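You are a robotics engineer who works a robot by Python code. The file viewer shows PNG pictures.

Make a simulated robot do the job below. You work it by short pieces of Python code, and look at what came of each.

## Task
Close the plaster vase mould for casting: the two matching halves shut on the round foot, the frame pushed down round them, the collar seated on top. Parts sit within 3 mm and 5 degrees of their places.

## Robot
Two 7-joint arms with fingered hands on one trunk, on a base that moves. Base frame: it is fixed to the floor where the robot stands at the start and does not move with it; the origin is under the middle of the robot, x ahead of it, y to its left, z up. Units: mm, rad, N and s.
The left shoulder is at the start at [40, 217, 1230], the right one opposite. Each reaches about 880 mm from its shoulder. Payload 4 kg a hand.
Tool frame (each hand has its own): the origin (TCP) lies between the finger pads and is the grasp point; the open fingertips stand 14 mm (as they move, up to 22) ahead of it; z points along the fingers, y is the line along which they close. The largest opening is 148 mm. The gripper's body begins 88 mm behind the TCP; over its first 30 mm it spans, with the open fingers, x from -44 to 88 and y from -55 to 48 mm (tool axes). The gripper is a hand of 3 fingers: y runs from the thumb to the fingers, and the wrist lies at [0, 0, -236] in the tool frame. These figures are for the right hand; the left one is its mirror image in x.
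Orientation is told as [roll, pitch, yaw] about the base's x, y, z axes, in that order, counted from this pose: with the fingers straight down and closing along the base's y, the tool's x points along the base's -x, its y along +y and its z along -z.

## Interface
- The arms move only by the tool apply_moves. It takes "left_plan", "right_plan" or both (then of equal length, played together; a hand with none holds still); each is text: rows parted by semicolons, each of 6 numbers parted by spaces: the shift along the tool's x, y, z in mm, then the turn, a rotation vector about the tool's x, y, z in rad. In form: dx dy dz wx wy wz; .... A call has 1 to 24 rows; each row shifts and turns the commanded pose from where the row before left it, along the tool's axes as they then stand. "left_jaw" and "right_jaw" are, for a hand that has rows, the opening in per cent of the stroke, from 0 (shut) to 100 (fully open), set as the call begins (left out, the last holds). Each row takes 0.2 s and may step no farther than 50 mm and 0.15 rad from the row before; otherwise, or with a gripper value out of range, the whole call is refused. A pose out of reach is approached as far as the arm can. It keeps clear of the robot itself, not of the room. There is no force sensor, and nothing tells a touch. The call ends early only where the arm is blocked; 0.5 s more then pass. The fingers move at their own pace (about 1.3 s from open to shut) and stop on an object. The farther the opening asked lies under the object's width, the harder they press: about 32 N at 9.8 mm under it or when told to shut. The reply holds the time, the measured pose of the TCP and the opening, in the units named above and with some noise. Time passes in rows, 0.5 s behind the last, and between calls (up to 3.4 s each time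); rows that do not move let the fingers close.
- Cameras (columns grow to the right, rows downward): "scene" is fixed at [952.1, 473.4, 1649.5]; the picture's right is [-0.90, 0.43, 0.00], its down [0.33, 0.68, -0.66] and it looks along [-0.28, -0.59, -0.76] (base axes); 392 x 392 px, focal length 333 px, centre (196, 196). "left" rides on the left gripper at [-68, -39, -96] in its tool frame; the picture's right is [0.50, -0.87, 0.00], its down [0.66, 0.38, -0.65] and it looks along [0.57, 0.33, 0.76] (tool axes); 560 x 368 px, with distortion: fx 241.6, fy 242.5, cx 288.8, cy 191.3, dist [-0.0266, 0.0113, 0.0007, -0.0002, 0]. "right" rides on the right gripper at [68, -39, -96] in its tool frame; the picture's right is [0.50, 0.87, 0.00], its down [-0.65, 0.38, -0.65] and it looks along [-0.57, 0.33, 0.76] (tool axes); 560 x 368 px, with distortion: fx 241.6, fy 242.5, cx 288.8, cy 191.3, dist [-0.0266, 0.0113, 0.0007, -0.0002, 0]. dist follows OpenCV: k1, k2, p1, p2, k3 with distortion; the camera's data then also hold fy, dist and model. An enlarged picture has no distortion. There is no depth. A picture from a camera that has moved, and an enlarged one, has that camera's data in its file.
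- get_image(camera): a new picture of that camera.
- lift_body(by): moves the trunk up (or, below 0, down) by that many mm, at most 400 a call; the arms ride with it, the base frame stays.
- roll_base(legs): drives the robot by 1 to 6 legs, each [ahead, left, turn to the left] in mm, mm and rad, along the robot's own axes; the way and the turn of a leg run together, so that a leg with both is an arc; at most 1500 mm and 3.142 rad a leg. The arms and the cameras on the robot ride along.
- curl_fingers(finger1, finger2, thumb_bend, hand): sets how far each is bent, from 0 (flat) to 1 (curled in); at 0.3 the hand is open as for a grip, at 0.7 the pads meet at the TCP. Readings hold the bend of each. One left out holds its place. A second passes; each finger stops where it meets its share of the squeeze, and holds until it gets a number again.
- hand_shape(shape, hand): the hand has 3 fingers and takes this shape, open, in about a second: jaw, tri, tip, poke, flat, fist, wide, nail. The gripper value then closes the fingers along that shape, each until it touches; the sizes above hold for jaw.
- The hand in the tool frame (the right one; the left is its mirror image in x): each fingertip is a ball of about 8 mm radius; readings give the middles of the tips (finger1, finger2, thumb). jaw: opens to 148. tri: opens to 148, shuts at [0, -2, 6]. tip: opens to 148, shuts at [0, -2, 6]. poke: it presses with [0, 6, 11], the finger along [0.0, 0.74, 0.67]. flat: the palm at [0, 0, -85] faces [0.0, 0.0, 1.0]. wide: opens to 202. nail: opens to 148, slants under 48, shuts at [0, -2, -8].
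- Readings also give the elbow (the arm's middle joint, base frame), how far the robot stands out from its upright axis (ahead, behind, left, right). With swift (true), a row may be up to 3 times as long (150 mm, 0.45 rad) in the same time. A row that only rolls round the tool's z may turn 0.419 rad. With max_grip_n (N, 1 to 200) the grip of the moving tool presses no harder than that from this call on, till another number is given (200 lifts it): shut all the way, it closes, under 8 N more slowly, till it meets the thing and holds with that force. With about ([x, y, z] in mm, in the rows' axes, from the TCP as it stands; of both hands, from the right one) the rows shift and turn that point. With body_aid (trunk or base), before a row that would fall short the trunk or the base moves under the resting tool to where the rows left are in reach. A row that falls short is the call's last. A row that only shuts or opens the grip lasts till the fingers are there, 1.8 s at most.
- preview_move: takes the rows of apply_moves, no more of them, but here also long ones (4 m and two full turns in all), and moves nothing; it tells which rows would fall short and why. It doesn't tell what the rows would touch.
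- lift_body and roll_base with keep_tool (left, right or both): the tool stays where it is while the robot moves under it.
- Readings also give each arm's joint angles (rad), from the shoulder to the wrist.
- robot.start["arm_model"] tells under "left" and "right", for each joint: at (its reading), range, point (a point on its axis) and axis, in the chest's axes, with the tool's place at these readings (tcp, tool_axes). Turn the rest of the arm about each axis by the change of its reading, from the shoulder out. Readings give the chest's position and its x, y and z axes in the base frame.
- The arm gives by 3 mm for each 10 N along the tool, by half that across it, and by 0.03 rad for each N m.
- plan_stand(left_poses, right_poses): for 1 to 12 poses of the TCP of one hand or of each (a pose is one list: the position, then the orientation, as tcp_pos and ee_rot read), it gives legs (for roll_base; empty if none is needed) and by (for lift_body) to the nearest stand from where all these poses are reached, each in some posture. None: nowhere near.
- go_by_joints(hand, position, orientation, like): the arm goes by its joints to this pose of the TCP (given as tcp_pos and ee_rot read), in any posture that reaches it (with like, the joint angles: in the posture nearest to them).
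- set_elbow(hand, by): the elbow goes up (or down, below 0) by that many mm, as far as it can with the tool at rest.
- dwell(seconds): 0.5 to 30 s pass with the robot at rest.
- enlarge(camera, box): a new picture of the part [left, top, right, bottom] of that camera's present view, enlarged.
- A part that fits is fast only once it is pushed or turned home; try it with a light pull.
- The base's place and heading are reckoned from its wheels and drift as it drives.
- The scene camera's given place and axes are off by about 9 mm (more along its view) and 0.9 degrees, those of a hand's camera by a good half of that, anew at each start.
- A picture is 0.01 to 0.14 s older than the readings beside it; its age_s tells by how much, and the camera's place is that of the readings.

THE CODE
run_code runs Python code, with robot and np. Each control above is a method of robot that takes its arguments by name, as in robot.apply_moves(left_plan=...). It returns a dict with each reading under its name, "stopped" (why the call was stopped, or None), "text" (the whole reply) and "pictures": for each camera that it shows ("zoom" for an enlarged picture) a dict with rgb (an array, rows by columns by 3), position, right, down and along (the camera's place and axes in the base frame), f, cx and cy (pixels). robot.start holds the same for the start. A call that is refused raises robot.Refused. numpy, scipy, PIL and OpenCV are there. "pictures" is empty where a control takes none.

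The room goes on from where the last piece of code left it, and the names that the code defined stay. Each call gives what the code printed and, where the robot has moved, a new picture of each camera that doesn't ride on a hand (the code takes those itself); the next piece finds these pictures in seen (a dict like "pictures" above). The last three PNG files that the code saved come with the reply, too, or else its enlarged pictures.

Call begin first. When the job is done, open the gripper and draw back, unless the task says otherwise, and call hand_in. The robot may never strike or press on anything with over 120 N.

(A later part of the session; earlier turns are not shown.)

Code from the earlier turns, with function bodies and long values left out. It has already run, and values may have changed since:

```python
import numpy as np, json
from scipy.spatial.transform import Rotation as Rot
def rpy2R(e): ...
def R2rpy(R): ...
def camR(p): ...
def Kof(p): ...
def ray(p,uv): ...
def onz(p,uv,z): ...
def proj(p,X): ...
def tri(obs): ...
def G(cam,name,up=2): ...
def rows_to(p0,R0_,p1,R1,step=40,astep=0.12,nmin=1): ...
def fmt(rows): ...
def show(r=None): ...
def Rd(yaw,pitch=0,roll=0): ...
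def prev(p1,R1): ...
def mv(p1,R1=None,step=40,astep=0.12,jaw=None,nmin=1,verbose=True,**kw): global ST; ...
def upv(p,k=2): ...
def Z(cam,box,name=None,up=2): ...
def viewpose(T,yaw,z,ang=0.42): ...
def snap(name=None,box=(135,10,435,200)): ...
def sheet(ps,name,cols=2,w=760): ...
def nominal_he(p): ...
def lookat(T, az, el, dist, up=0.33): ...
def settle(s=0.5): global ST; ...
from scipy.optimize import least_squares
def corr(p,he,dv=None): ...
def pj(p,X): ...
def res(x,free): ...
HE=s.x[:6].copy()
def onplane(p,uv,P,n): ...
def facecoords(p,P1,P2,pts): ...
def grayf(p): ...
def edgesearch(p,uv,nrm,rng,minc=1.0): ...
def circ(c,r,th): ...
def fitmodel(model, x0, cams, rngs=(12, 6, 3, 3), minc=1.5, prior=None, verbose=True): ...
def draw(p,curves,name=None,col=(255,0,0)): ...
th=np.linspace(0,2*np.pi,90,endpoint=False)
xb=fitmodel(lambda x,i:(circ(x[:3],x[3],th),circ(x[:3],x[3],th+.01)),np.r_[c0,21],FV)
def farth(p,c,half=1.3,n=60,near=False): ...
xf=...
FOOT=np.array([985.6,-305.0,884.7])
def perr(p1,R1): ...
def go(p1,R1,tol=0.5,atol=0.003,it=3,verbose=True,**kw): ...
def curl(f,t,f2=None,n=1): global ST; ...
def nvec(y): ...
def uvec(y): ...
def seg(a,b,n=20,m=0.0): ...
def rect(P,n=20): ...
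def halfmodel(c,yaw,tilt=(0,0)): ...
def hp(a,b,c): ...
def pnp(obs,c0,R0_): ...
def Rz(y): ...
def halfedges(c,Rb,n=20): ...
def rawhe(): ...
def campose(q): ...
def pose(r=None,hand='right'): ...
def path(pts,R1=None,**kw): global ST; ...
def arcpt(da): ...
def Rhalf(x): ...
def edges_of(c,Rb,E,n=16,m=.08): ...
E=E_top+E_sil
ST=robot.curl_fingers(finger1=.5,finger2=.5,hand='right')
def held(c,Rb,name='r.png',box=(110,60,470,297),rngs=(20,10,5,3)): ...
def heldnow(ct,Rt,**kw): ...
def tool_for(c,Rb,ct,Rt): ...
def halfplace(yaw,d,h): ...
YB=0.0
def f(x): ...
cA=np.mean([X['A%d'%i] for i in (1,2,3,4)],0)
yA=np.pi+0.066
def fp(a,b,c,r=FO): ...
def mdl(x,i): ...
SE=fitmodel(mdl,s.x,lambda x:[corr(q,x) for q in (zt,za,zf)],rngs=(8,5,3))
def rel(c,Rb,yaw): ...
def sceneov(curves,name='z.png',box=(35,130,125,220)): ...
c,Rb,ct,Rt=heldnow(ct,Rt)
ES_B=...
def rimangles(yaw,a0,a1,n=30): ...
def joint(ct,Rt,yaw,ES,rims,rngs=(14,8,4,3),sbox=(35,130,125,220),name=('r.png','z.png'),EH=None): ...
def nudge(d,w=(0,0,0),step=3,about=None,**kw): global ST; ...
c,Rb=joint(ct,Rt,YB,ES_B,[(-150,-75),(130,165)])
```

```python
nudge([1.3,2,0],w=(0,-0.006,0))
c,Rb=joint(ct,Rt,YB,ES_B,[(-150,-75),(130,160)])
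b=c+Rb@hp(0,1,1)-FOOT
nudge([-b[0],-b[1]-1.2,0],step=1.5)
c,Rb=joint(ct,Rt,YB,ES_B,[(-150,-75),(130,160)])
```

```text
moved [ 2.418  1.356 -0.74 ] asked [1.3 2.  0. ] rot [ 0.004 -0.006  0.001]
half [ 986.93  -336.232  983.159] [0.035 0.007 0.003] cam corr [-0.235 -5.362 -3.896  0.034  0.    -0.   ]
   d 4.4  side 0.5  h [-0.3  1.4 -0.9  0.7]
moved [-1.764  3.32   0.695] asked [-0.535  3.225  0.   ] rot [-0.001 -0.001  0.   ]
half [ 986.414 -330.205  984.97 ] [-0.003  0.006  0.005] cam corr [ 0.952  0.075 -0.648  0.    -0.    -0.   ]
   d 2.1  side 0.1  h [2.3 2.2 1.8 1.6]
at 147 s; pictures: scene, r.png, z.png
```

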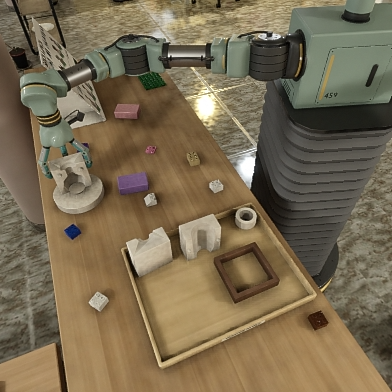

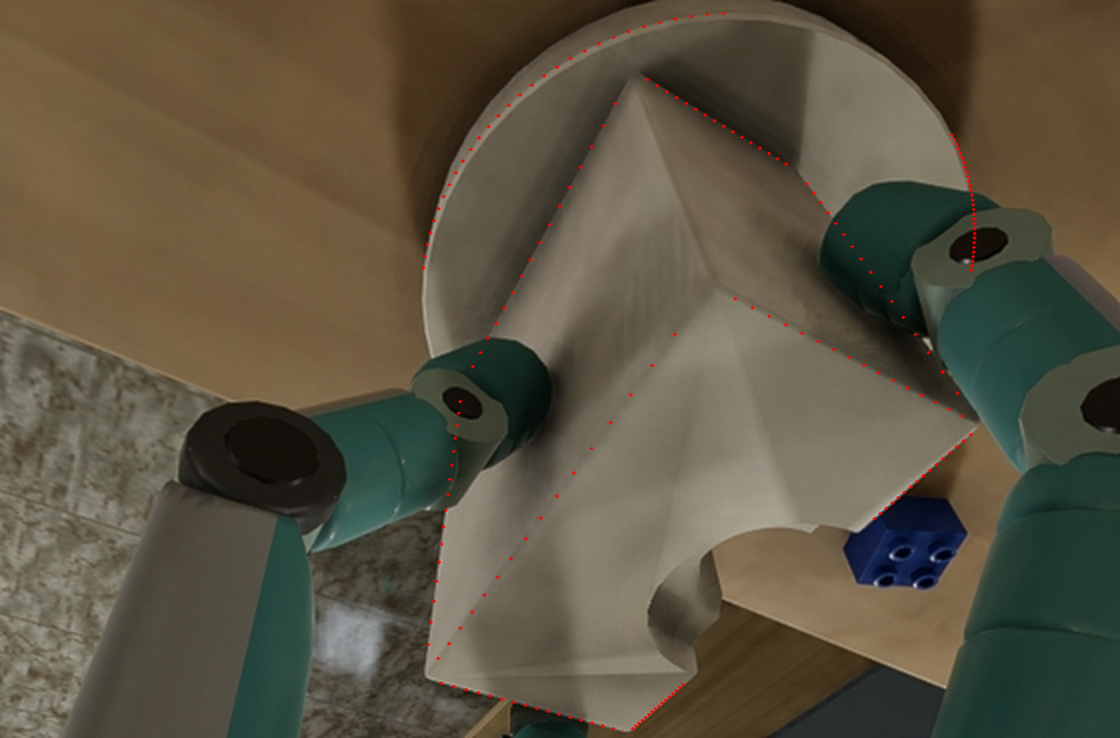

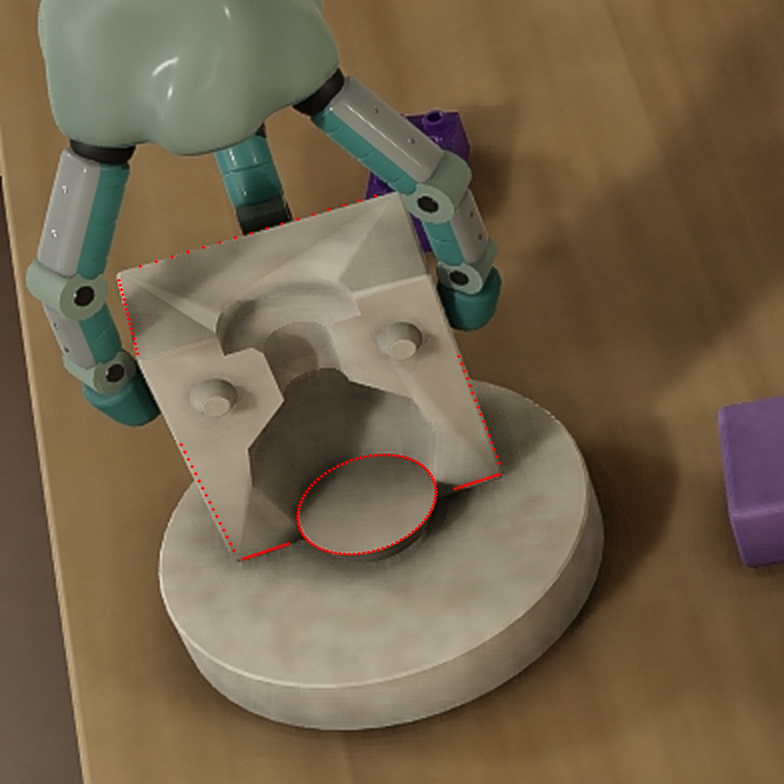

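```python
nudge([0,1.5,-2.2],step=1)
c,Rb=joint(ct,Rt,YB,ES_B,[(-150,-75),(130,160)])
print(ST['right_fingertips'])
```

```text
moved [ 1.256  2.194 -1.681] asked [ 0.   1.5 -2.2] rot [ 0.003 -0.    -0.001]
half [ 986.118 -328.962  984.405] [ 0.001  0.015 -0.017] cam corr [-1.596  1.219  0.436  0.     0.007 -0.025]
   d 0.5  side -0.5  h [2.1 2.1 0.7 0.7]
[[53.4, 27.4, 5.8], [-53.3, 28.9, 6.0], [0.6, -10.1, 5.5]]
at 149 s; pictures: scene, r.png, z.png
```

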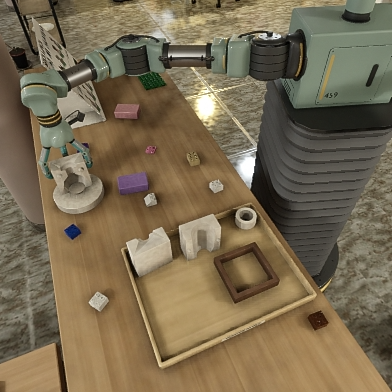

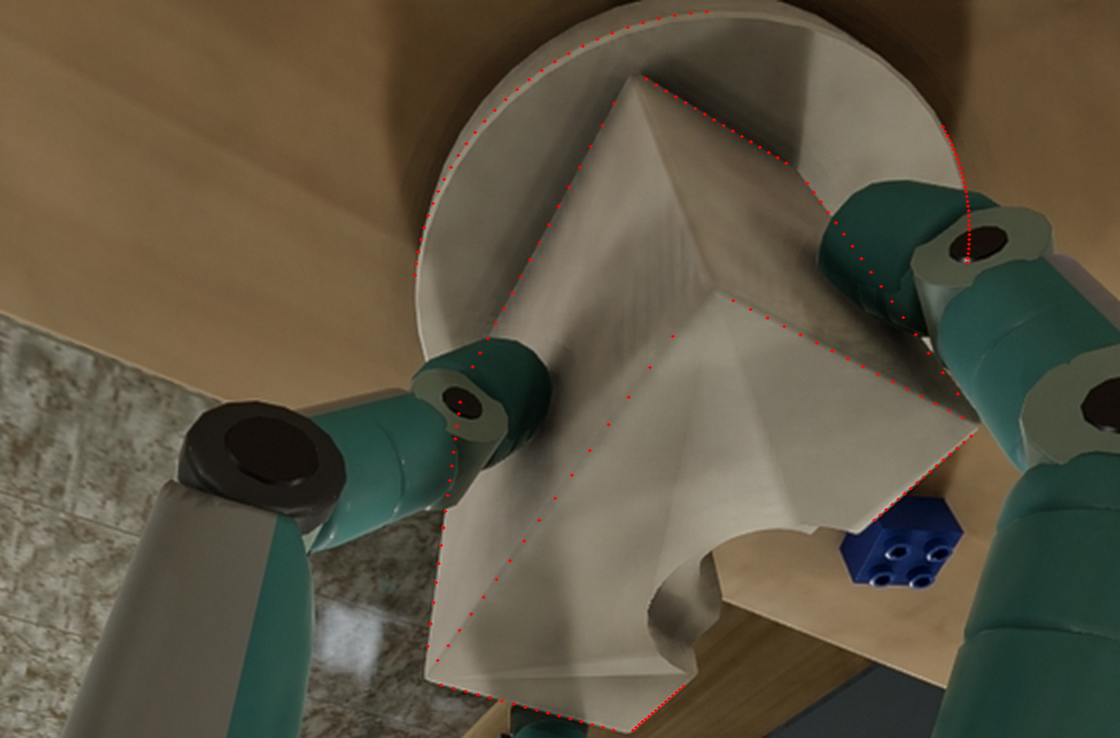

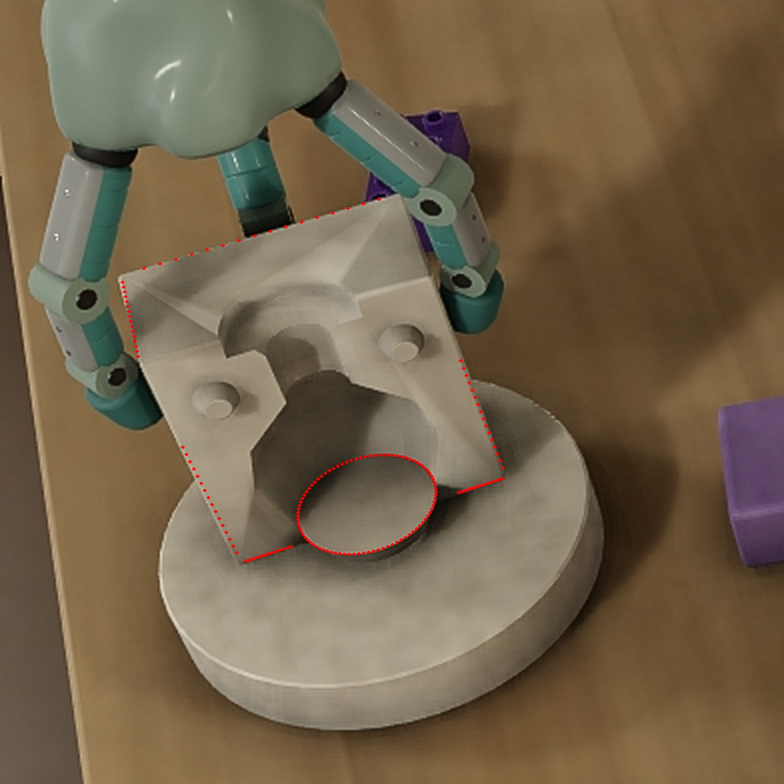

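```python
def fitmodel(model,x0,cams,rngs=(12,6,3,3),minc=1.5,prior=None,verbose=True):
    x=np.array(x0,float)
    getc=cams if callable(cams) else (lambda x:cams)
    for rng in rngs:
        D=[]; fs=max(.7,rng/5)
        for i,p in enumerate(getc(x)):
            P,P2=model(x,i); uv=pj(p,P); t=pj(p,P2)-uv; t/=np.linalg.norm(t,axis=1)[:,None]; n=np.c_[-t[:,1],t[:,0]]
            e,ok=edgesearch(p,uv,n,rng,minc); D.append((e,n,ok))
        def f(x,rob=True):
            r=np.concatenate([(np.sum((pj(p,model(x,i)[0])-e)*n,1))[ok] for i,(p,(e,n,ok)) in enumerate(zip(getc(x),D))])
            if not rob: return r
            r=np.sign(r)*fs*np.sqrt(np.log1p((r/fs)**2))
            return r if prior is None else np.r_[r,prior(x)]
        x=least_squares(f,x,x_scale='jac').x
    if verbose: r=f(x,False); print('fit',x,'n',len(r),'med',np.median(np.abs(r)).round(2))
    return x
curl(.33,.62)
t,R=pose()
mv(t+[0,-3,55],R,step=10); settle()
q=Z('right',[110,0,470,237]); p=corr(q,HE); qs=corr(Z('scene',(35,130,125,220)),SE)
ES_B2=ES_B+[(hp(-1,-1,0),hp(-1,1,0))]
x=fitmodel(lambda x,i:edges_of(np.r_[x[:2],983.0],Rz(x[2]),ES_B2),[986,-329,0],[qs]); 
cB3=np.r_[x[:2],983.0]; yB3=x[2]; rel(cB3,Rz(yB3),yB3)
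x=fitmodel(lambda x,i:edges_of(np.r_[x[:2],983.0],Rz(x[2]),E),[986,-329,0],[p]); 
draw(qs,halfedges(cB3,Rz(yB3))+[circ(xb[:3],xb[3],th)],'z.png'); draw(p,halfedges(cB3,Rz(yB3)),'r.png');
```

```text
bend [0.33, 0.33, 0.62] tips [[65.6, 37.6, 6.2], [-67.0, 38.2, 6.6], [0.5, -22.9, 5.7]] stop None
t 151.8 pos [984.7, -349.3, 1016.5] rot [0.013, -0.014, -0.036] w 74.9 q [1.593, 1.916, -1.484, 1.059, -2.292, 2.012, 1.295] el [708.5, -422.8, 1232.4] stop None
fit [ 986.932 -330.401   -0.002] n 83 med 0.41
   d 2.0  side 1.4  h [0. 0. 0. 0.]
fit [ 985.653 -327.166   -0.016] n 83 med 0.64
at 152 s; pictures: scene, z.png, r.png
```

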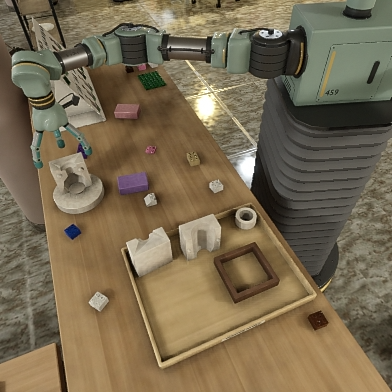

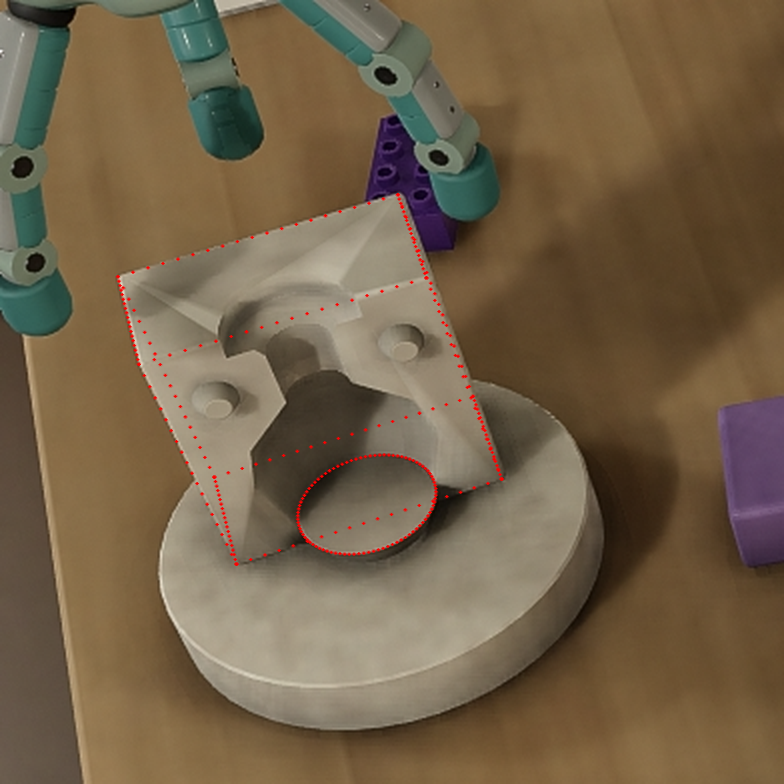

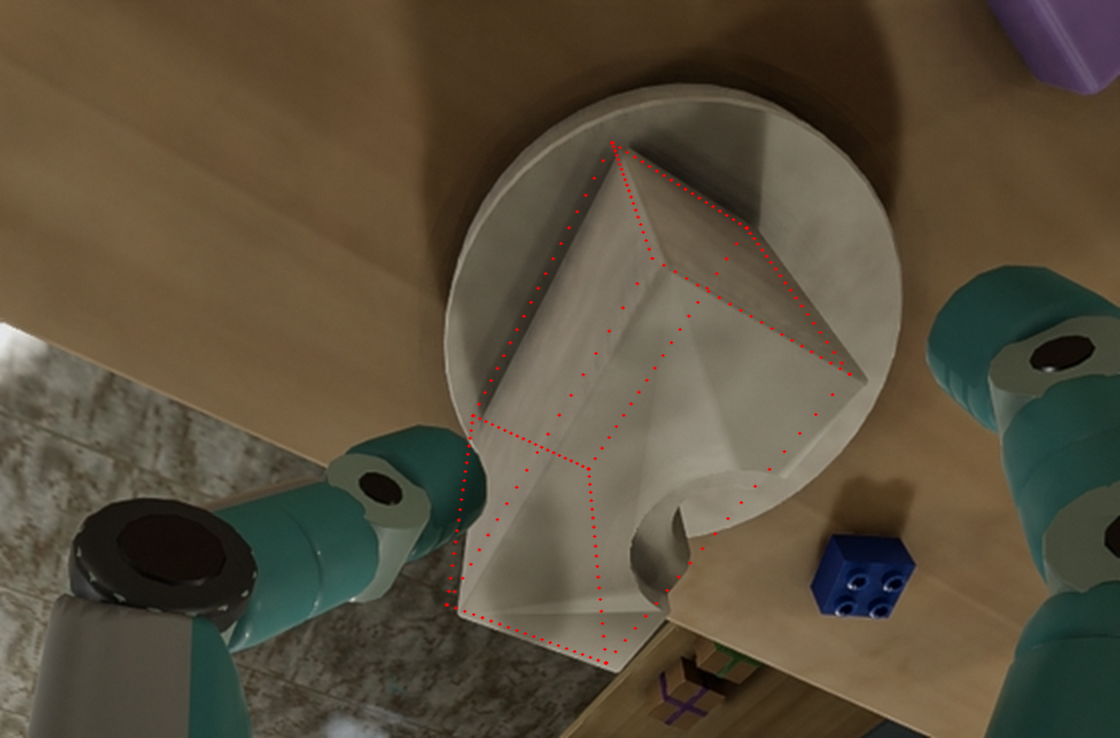

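```python
t,R=pose()
mv([t[0],t[1],1070],R,step=25)
gA=cA-22.4*nvec(yA); gA[2]=944; print(cA,gA)
mv([920,-150,1070],Rd(1.6),astep=.14)
mv(gA+[0,0,110],Rd(yA),astep=.14)
curl(.345,.62)
go(gA+[0,0,52],Rd(yA),step=20,tol=1.2,atol=.008,it=1)
p=corr(Z('right',[110,0,470,237]),HE)
x=fitmodel(lambda x,i:edges_of(np.r_[x[:2],964.5],Rz(x[2]),E),[cA[0],cA[1],yA],[p],rngs=(20,12,6,3))
cA2=np.r_[x[:2],964.5]; yA2=x[2]
t,R=pose()
draw(p,halfedges(cA2,Rz(yA2))+[np.array([t+R@np.array(q)-[0,0,52] for q in ST['right_fingertips']])],'r.png');
```

```text
t 153.4 pos [985.7, -350.2, 1067.9] rot [0.015, -0.012, -0.034] w 74.9 q [1.388, 1.901, -1.201, 1.014, -2.375, 2.176, 1.182] el [710.3, -420.8, 1250.9] stop None
[859.649  24.169 964.226] [858.172  46.52  944.   ]
t 156.3 pos [918.0, -147.6, 1070.7] rot [0.004, 0.001, 1.599] w 74.9 q [1.262, 1.737, -1.084, 1.501, -2.302, 2.189, 0.199] el [741.2, -362.5, 1258.7] stop None
t 159.3 pos [857.7, 46.7, 1053.9] rot [-0.001, -0.002, -3.071] w 74.9 q [1.344, 1.299, -1.066, 1.491, -2.527, 2.342, -1.129] el [773.0, -214.2, 1219.0] stop None
bend [0.34, 0.34, 0.62] tips [[65.3, 36.8, 6.3], [-63.7, 36.3, 6.0], [0.5, -22.9, 5.7]] stop None
t 163.8 pos [859.3, 48.6, 996.2] rot [-0.004, 0.01, -3.082] w 73.8 q [1.143, 1.306, -1.002, 1.517, -2.426, 2.117, -0.97] el [773.8, -224.2, 1197.8] stop None
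   err [ 0.363 -0.272  0.698] [ 0.005 -0.007 -0.007]
fit [860.511  21.839   3.206] n 71 med 0.32
at 164 s; pictures: scene, r.png
```

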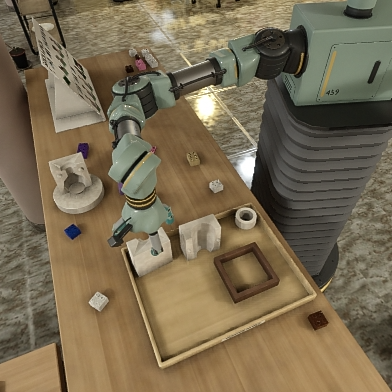

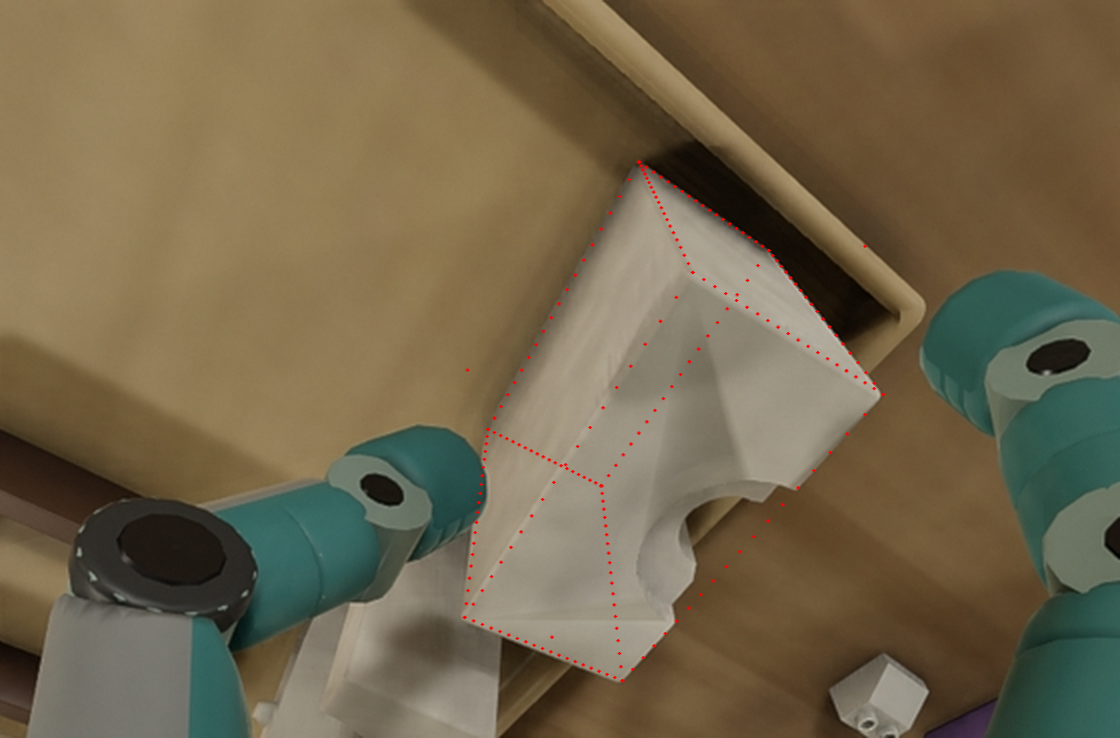

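```python
gA=cA2-22.4*nvec(yA2); gA[2]=944
mv(gA,Rd(yA2),step=12); settle()
c,Rb,ct,Rt=held(cA2,Rz(yA2))
Z('scene',[110,190,230,290],'z.png');
```

```text
t 165.3 pos [858.6, 45.2, 941.9] rot [0.006, 0.005, -3.081] w 73.8 q [1.0, 1.292, -0.983, 1.494, -2.363, 1.946, -0.892] el [771.8, -222.0, 1179.4] stop None
half c [860.439  24.518 966.467] rpy [ 0.017  0.004 -3.076] in tool [ -0.119  20.632 -22.759] [0.012 0.    0.005]
at 166 s; pictures: scene, r.png, z.png
```

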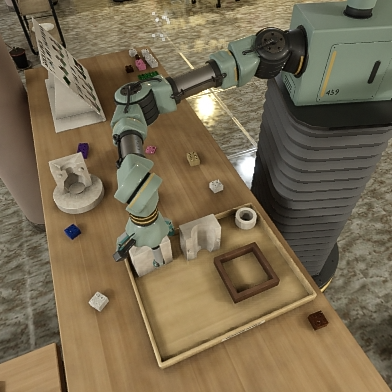

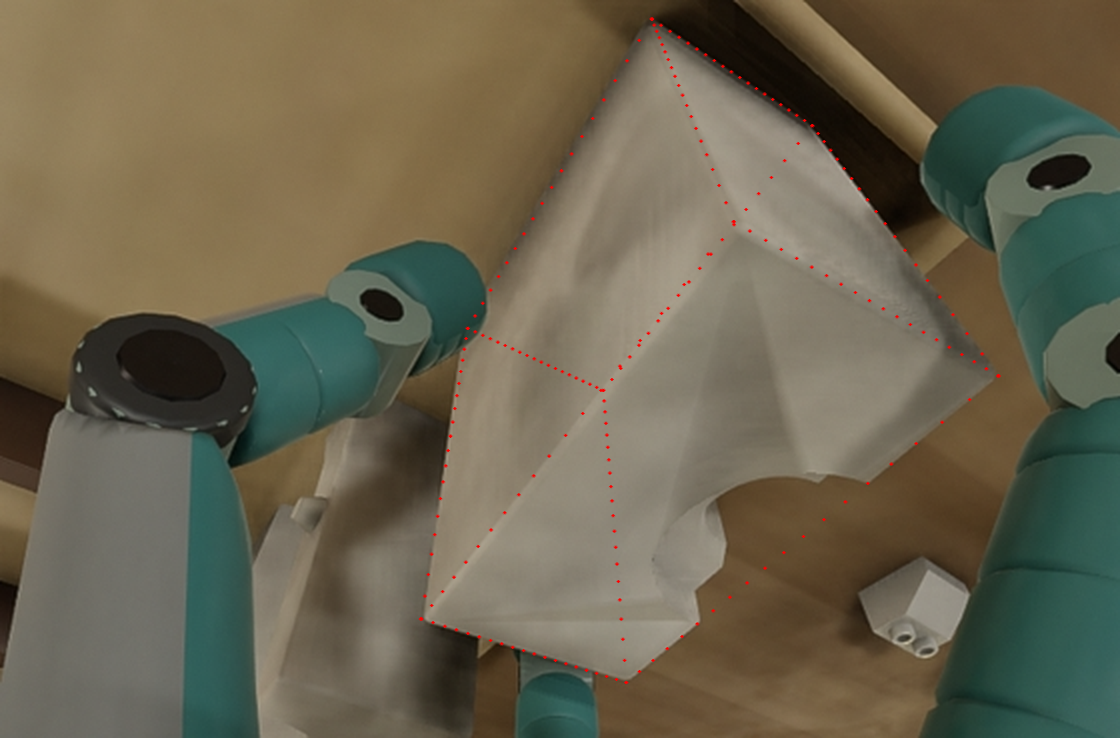

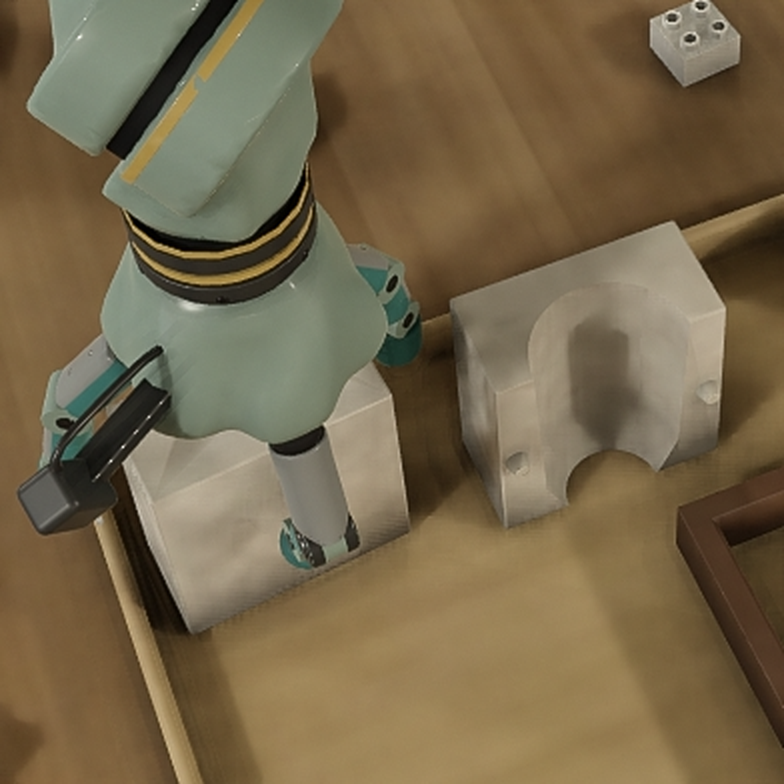

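```python
curl(.385,.69)
ST=robot.curl_fingers(finger1=.42,finger2=.42,hand='right'); settle(); print(ST['right_bend'],ST['right_fingertips'])
ST=robot.curl_fingers(finger1=.5,finger2=.5,hand='right'); settle(); print(ST['right_bend'],ST['right_fingertips'])
c,Rb,ct,Rt=heldnow(ct,Rt,name='r0.png')
if abs(Rot.from_matrix(Rb).as_euler('xyz')[0])<0.08:
    nudge([0,0,15],step=4); settle()
    c,Rb,ct,Rt=heldnow(ct,Rt)
```

```text
bend [0.38, 0.38, 0.69] tips [[58.2, 34.0, 6.1], [-58.6, 32.7, 6.4], [0.1, -9.9, 6.7]] stop None
[0.41, 0.41, 0.69] [[53.3, 29.4, 5.9], [-53.5, 28.7, 5.3], [0.1, -9.9, 6.7]]
[0.42, 0.42, 0.69] [[53.3, 27.9, 5.5], [-52.8, 27.8, 5.3], [0.5, -11.1, 5.9]]
half c [860.911  26.977 966.432] rpy [ 0.019  0.005 -3.083] in tool [  0.455  18.154 -22.634] [ 0.013  0.    -0.003]
moved [-0.556 -0.146 15.174] asked [ 0.  0. 15.] rot [0.003 0.005 0.011]
half c [860.85   26.389 981.124] rpy [-0.005 -0.    -3.074] in tool [  0.53   18.56  -22.304] [-0.007 -0.    -0.004]
at 172 s; pictures: scene, r0.png, r.png
```

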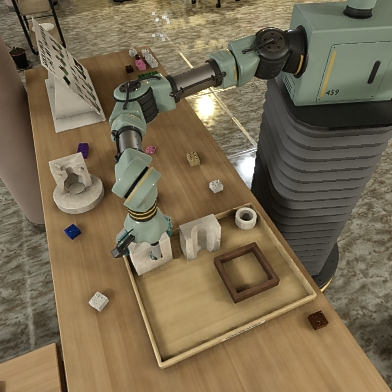

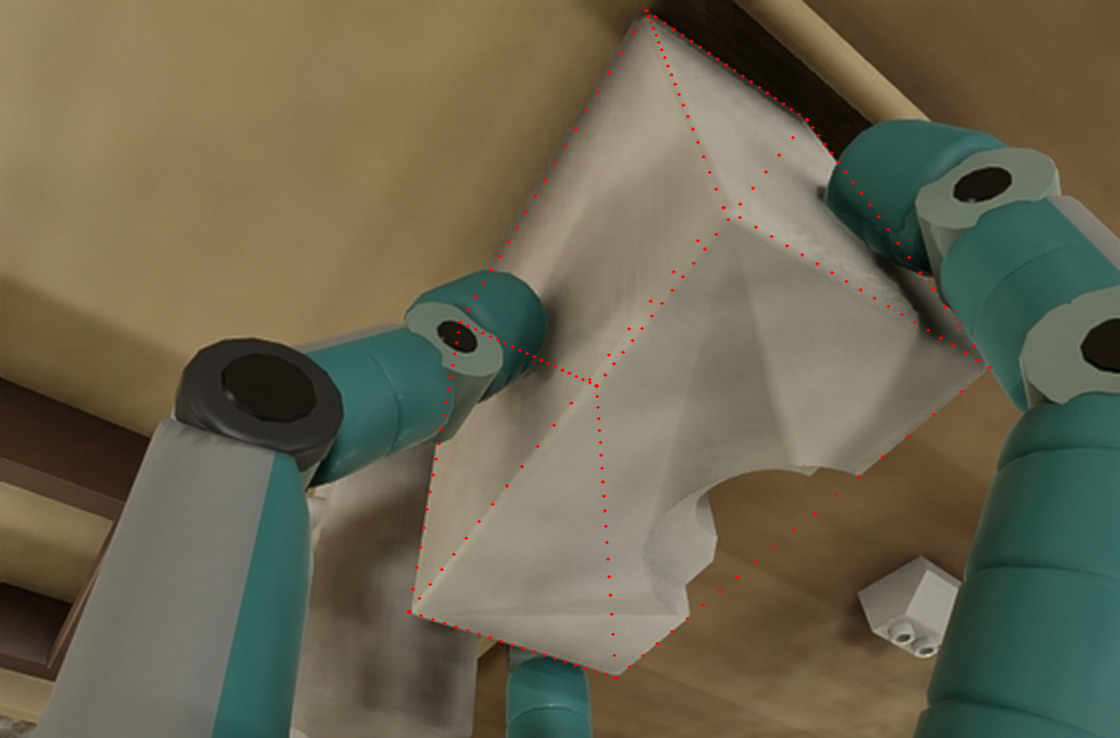

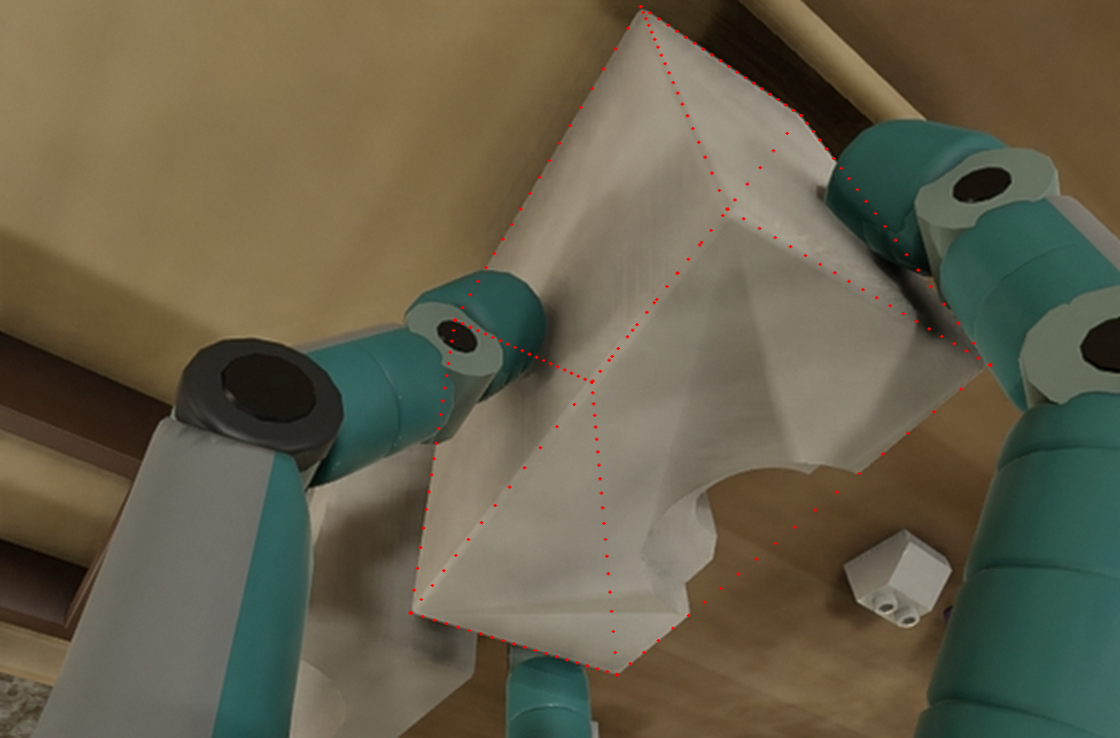

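```python
t,R=pose()
mv([t[0],t[1],1065],R,step=15)
YA=np.pi-0.008
p1,R1=tool_for(*halfplace(YA,60,100),ct,Rt); print(p1,R2rpy(R1)); prev(p1,R1)
mv(p1,R1,step=22,astep=.06); settle()
mv(*tool_for(*halfplace(YA,45,25),ct,Rt),step=12); settle()
mv(*tool_for(*halfplace(YA,25,15),ct,Rt),step=6); settle()
c,Rb,ct,Rt=heldnow(ct,Rt); rel(c,Rb,YA)
sceneov(halfedges(c,Rb));
```

```text
t 174.4 pos [861.2, 44.8, 1065.5] rot [0.004, 0.0, -3.073] w 51.4 q [1.4, 1.299, -1.103, 1.484, -2.545, 2.377, -1.155] el [774.5, -215.0, 1224.7] stop None
[ 985.815 -203.2   1060.564] [0.007 0.    3.138]
every row is in reach
right fingertips at the last pose, as now bent (base frame): [[1038.0, -232.0, 1054.0], [932.0, -231.0, 1054.0], [985.0, -192.0, 1054.0]]
t 177.6 pos [985.7, -202.6, 1059.1] rot [0.012, -0.007, 3.136] w 51.4 q [1.295, 1.684, -1.096, 1.131, -2.423, 2.217, -1.688] el [747.8, -350.1, 1246.3] stop None
t 179.9 pos [986.8, -217.0, 984.5] rot [0.004, -0.004, 3.135] w 51.2 q [1.29, 1.728, -1.391, 1.154, -2.059, 1.81, -1.489] el [744.2, -362.1, 1240.8] stop None
t 181.7 pos [986.3, -239.3, 973.9] rot [0.005, 0.004, 3.136] w 51.2 q [1.292, 1.766, -1.433, 1.162, -2.019, 1.763, -1.497] el [733.6, -373.5, 1238.5] stop None
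half c [ 985.427 -256.551  997.511] rpy [0.017 0.006 3.14 ] in tool [  0.198  17.839 -22.481] [0.01  0.004 0.002]
   d 23.4  side -0.2  h [14.4 15.2 13.8 14.6]
at 182 s; pictures: scene, r.png, z.png
```

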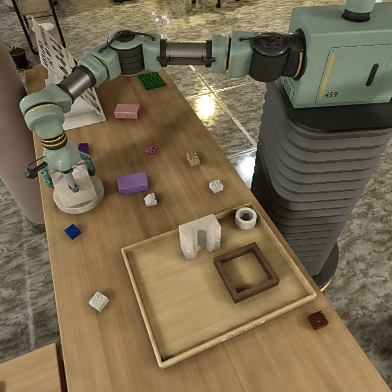

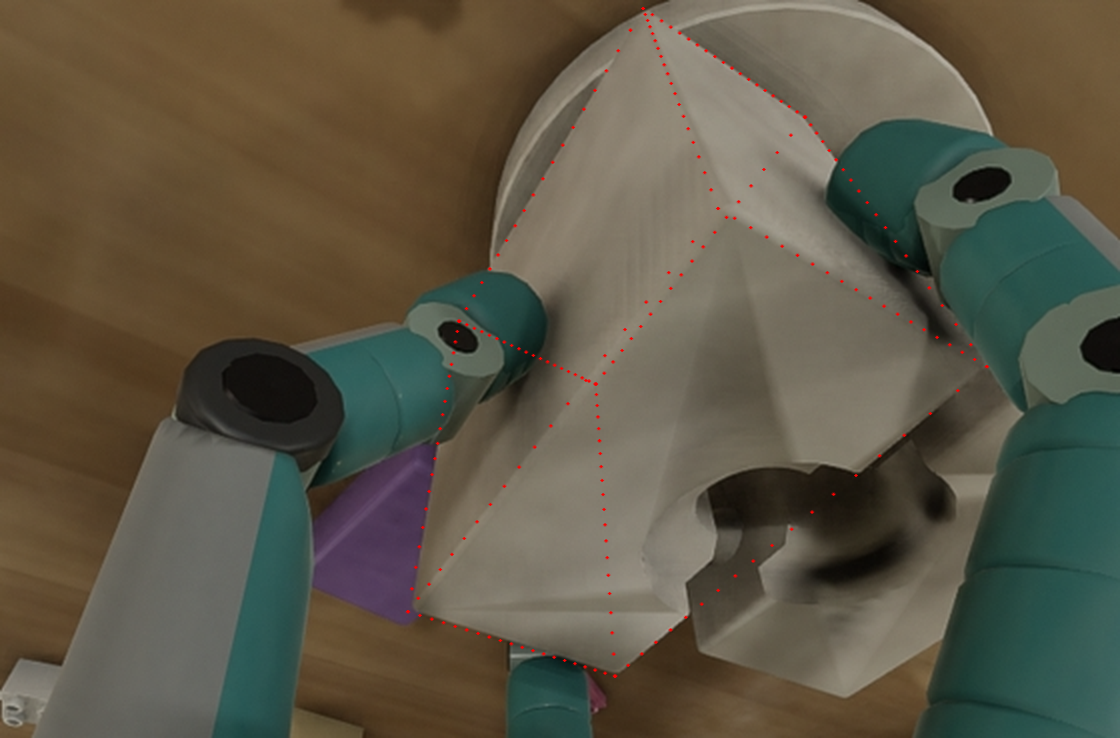

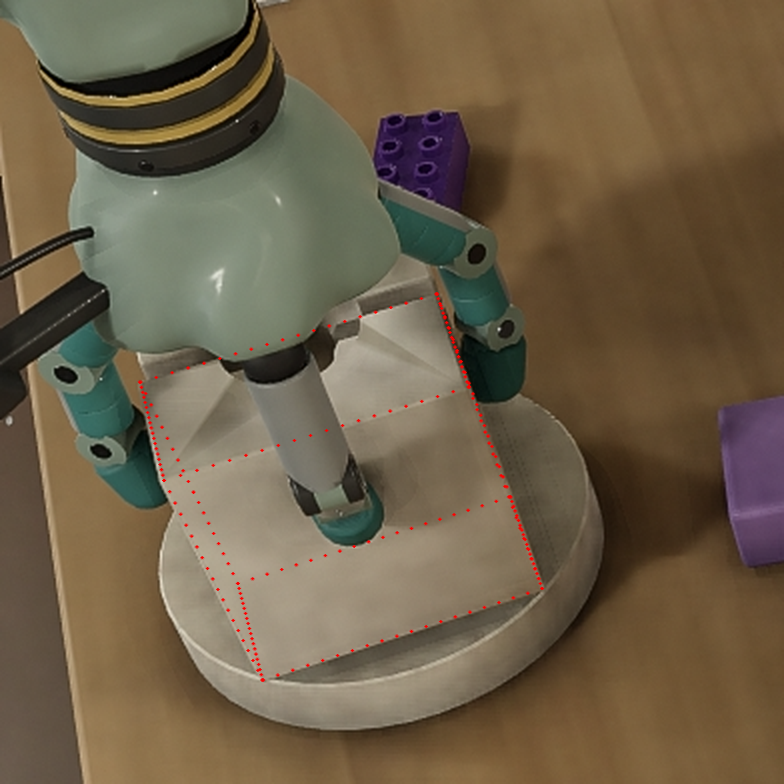

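```python
nudge([0,0,-12],step=4)
nudge([0,-8,0],step=2)
c,Rb,ct,Rt=heldnow(ct,Rt); rel(c,Rb,YA)
q=Z('right',(230,100,450,290),'r2.png'); p=corr(q,HE)
sceneov(halfedges(c,Rb));
```

```text
moved [ -0.694   0.593 -12.454] asked [  0.   0. -12.] rot [ 0.002  0.    -0.002]
moved [ 0.4   -6.72   2.749] asked [ 0. -8.  0.] rot [-0.     0.001  0.001]
half c [ 985.148 -262.633  987.867] rpy [0.016 0.005 3.138] in tool [  0.194  17.756 -22.572] [0.011 0.004 0.001]
   d 17.4  side 0.2  h [4.7 5.5 4.3 5. ]
at 186 s; pictures: scene, r.png, r2.png, z.png
```

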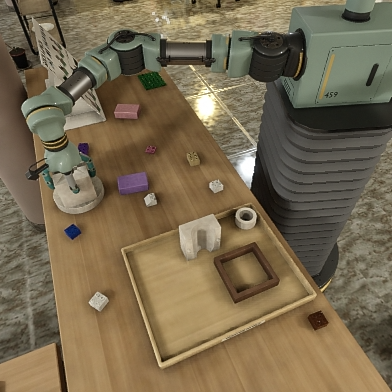

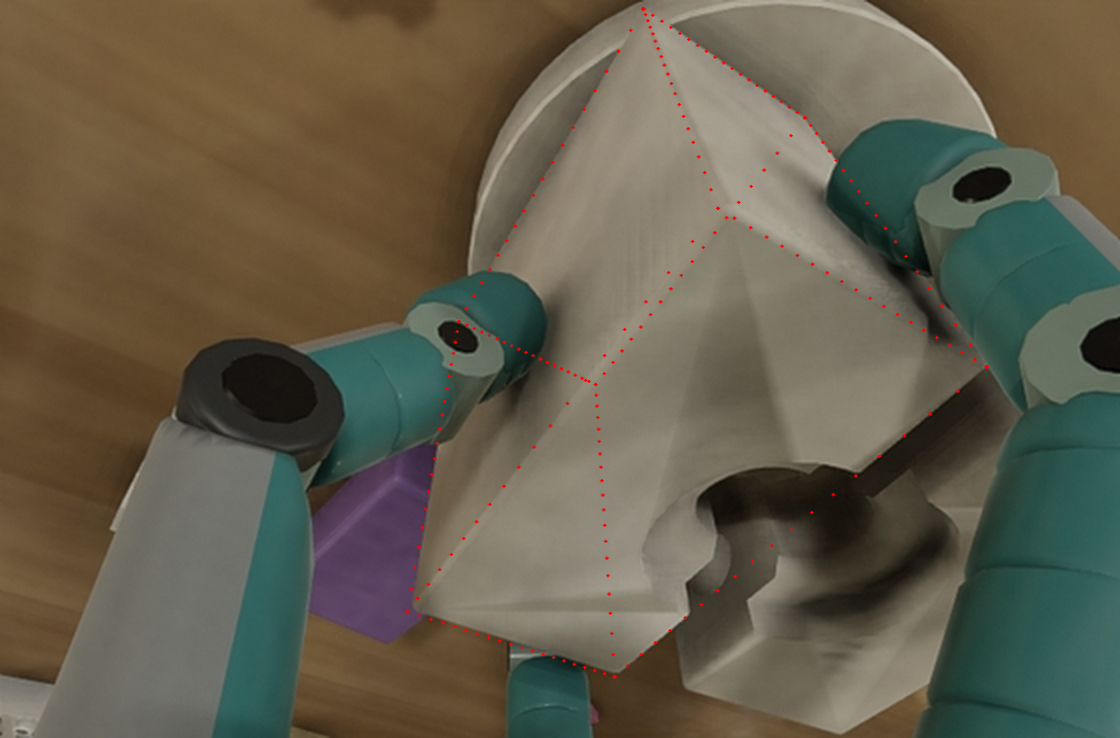

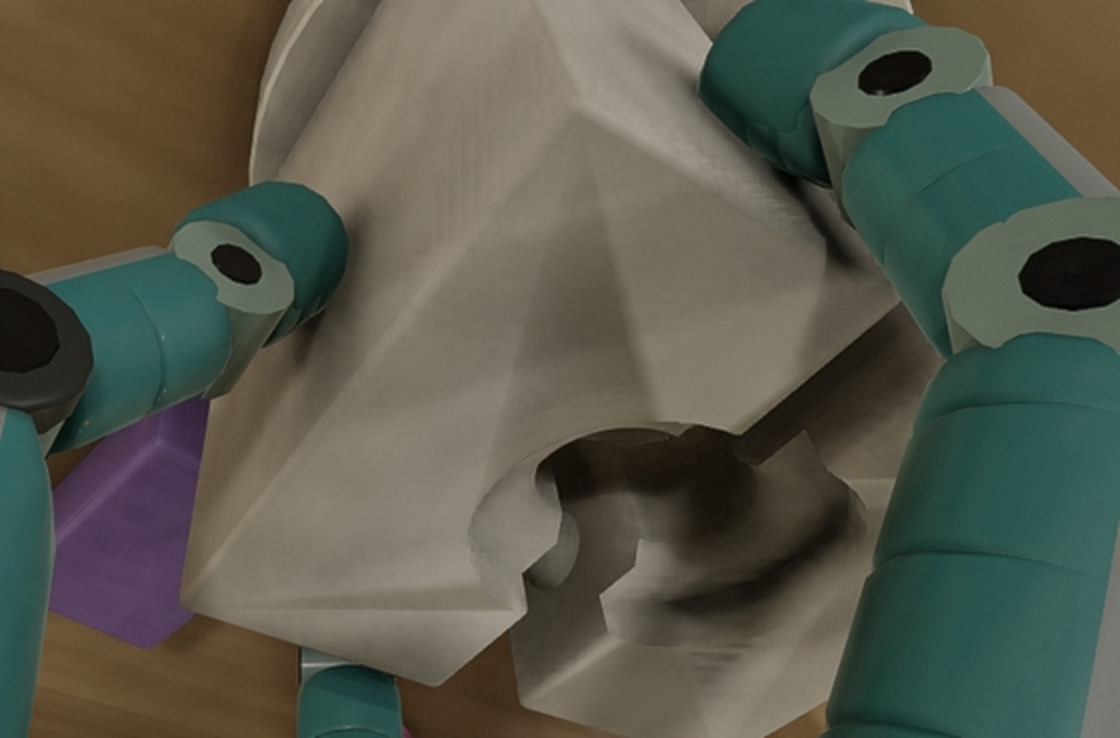

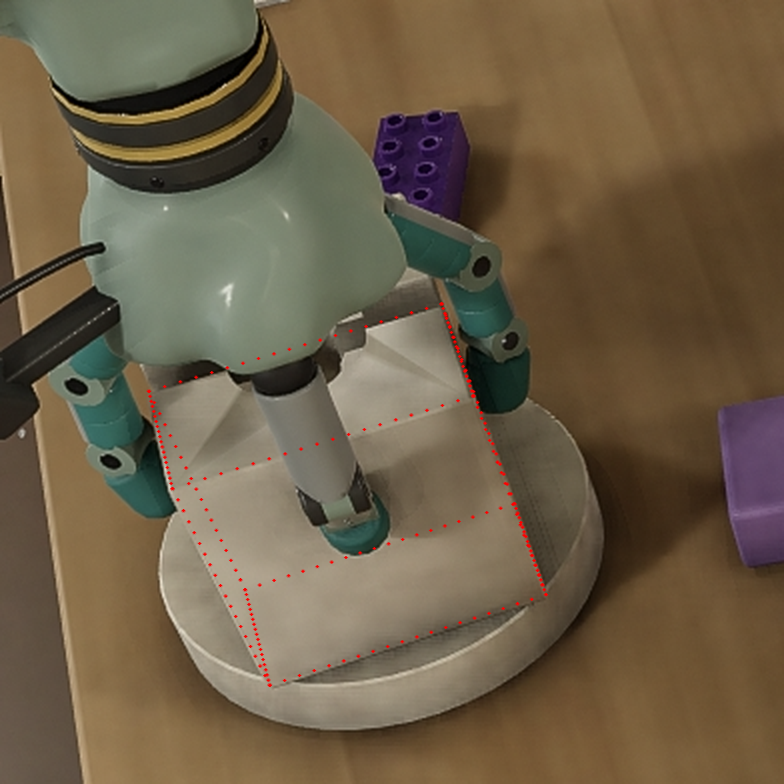

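```python
ES_A=[(hp(-1,-1,1),hp(1,-1,1)),(hp(1,-1,.5),hp(1,-1,1)),(hp(-1,1,.5),hp(-1,1,1)),(hp(-1,1,1),hp(-1,-1,1)),(hp(1,1,0),hp(.6,1,0)),(hp(1,1,0),hp(1,0,0))]
EB_h=[(hp(-1,-1,0),hp(-1,1,0)),(hp(-1,-1,0),hp(-.3,-1,0)),(hp(-1,1,0),hp(-1,1,.15))]
cB3=np.array([986.0,-328.6,983.]); yB3=-0.008
def joint2(ct,Rt,yaw,rngs=(14,8,4,3),useB=True):
    q=Z('right',(110,30,490,310)); t,R=campose(q); c0=t+R@ct; Rb0=R@Rt
    qs=corr(Z('scene',(35,130,125,220)),SE); ta=rimangles(yaw,-175,-95); tb=rimangles(yaw,120,150,15)
    def mdl(x,i):
        Rb=Rb0@Rot.from_rotvec(x[3:6]).as_matrix()
        if i==0:
            L=[edges_of(x[:3],Rb,E),(circ([*FOOT[:2],861],75,ta),circ([*FOOT[:2],861],75,ta+.01)),(circ(xf[:3],75,tb),circ(xf[:3],75,tb+.01))]
            if useB: L.append(edges_of(np.r_[x[12:14],983],Rz(x[14]),EB_h))
            return np.vstack([l[0] for l in L]),np.vstack([l[1] for l in L])
        return edges_of(x[:3],Rb,ES_A)
    cams=lambda x:[corr(q,HE,x[6:12]),qs]
    grayf(q);grayf(qs)
    x=fitmodel(mdl,np.r_[c0,np.zeros(9),cB3[:2],yB3],cams,rngs=rngs,prior=lambda x:np.r_[(x[:3]-c0)/5,x[3:6]/.03,x[6:9]/.8,x[9:12]/.001,(x[12:14]-cB3[:2])/.7,(x[14]-yB3)/.01],verbose=False)
    c=x[:3];Rb=Rb0@Rot.from_rotvec(x[3:6]).as_matrix()
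    print('half',c,Rot.from_matrix(Rb).as_euler('xyz'),'cam corr',x[6:12],'B',x[12:]); rel(c,Rb,yaw)
    for i in(0,1): draw(cams(x)[i],[mdl(x,i)[0]],('r.png','z.png')[i])
    return c,Rb
c,Rb=joint2(ct,Rt,YA)
```

```text
half [ 986.147 -264.337  985.572] [0.007 0.007 3.14 ] cam corr [ 1.026 -0.893 -1.428  0.002 -0.001  0.001] B [ 984.643 -329.933    0.006]
   d 16.6  side -1.0  h [2.7 3.1 2.1 2.4]
at 186 s; pictures: r.png, z.png
```

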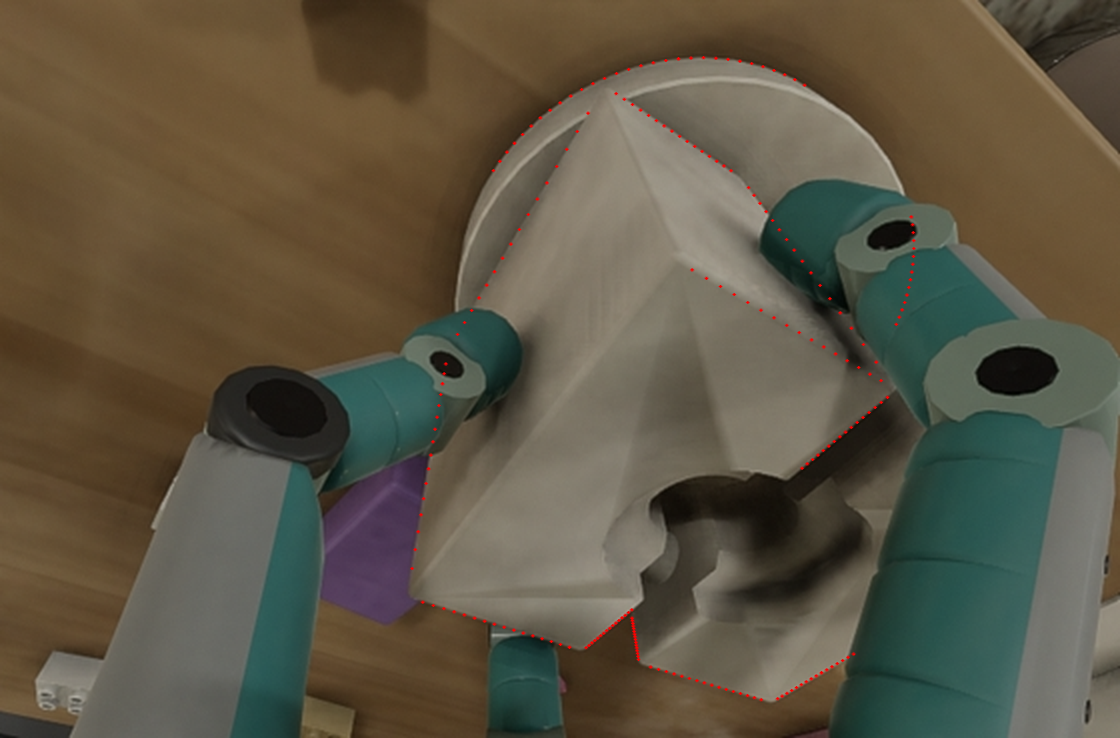

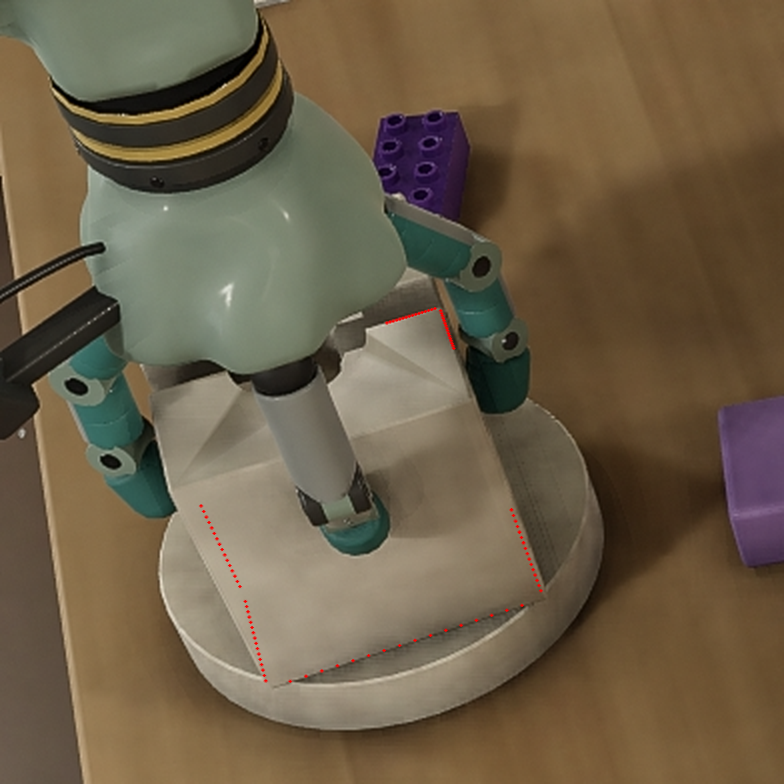

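```python
nudge([-.7,-8,-1.6],step=2)
c,Rb=joint2(ct,Rt,YA)
```

```text
moved [ 0.1   -9.032 -3.428] asked [-0.7 -8.  -1.6] rot [ 0.    -0.002  0.   ]
half [ 985.729 -273.26   984.507] [0.    0.009 3.139] cam corr [ 0.625 -0.447  0.808  0.001 -0.001  0.001] B [ 984.801 -330.134    0.005]
   d 8.3  side -0.9  h [1.9 2.  1.1 1.1]
at 187 s; pictures: scene, r.png, z.png
```

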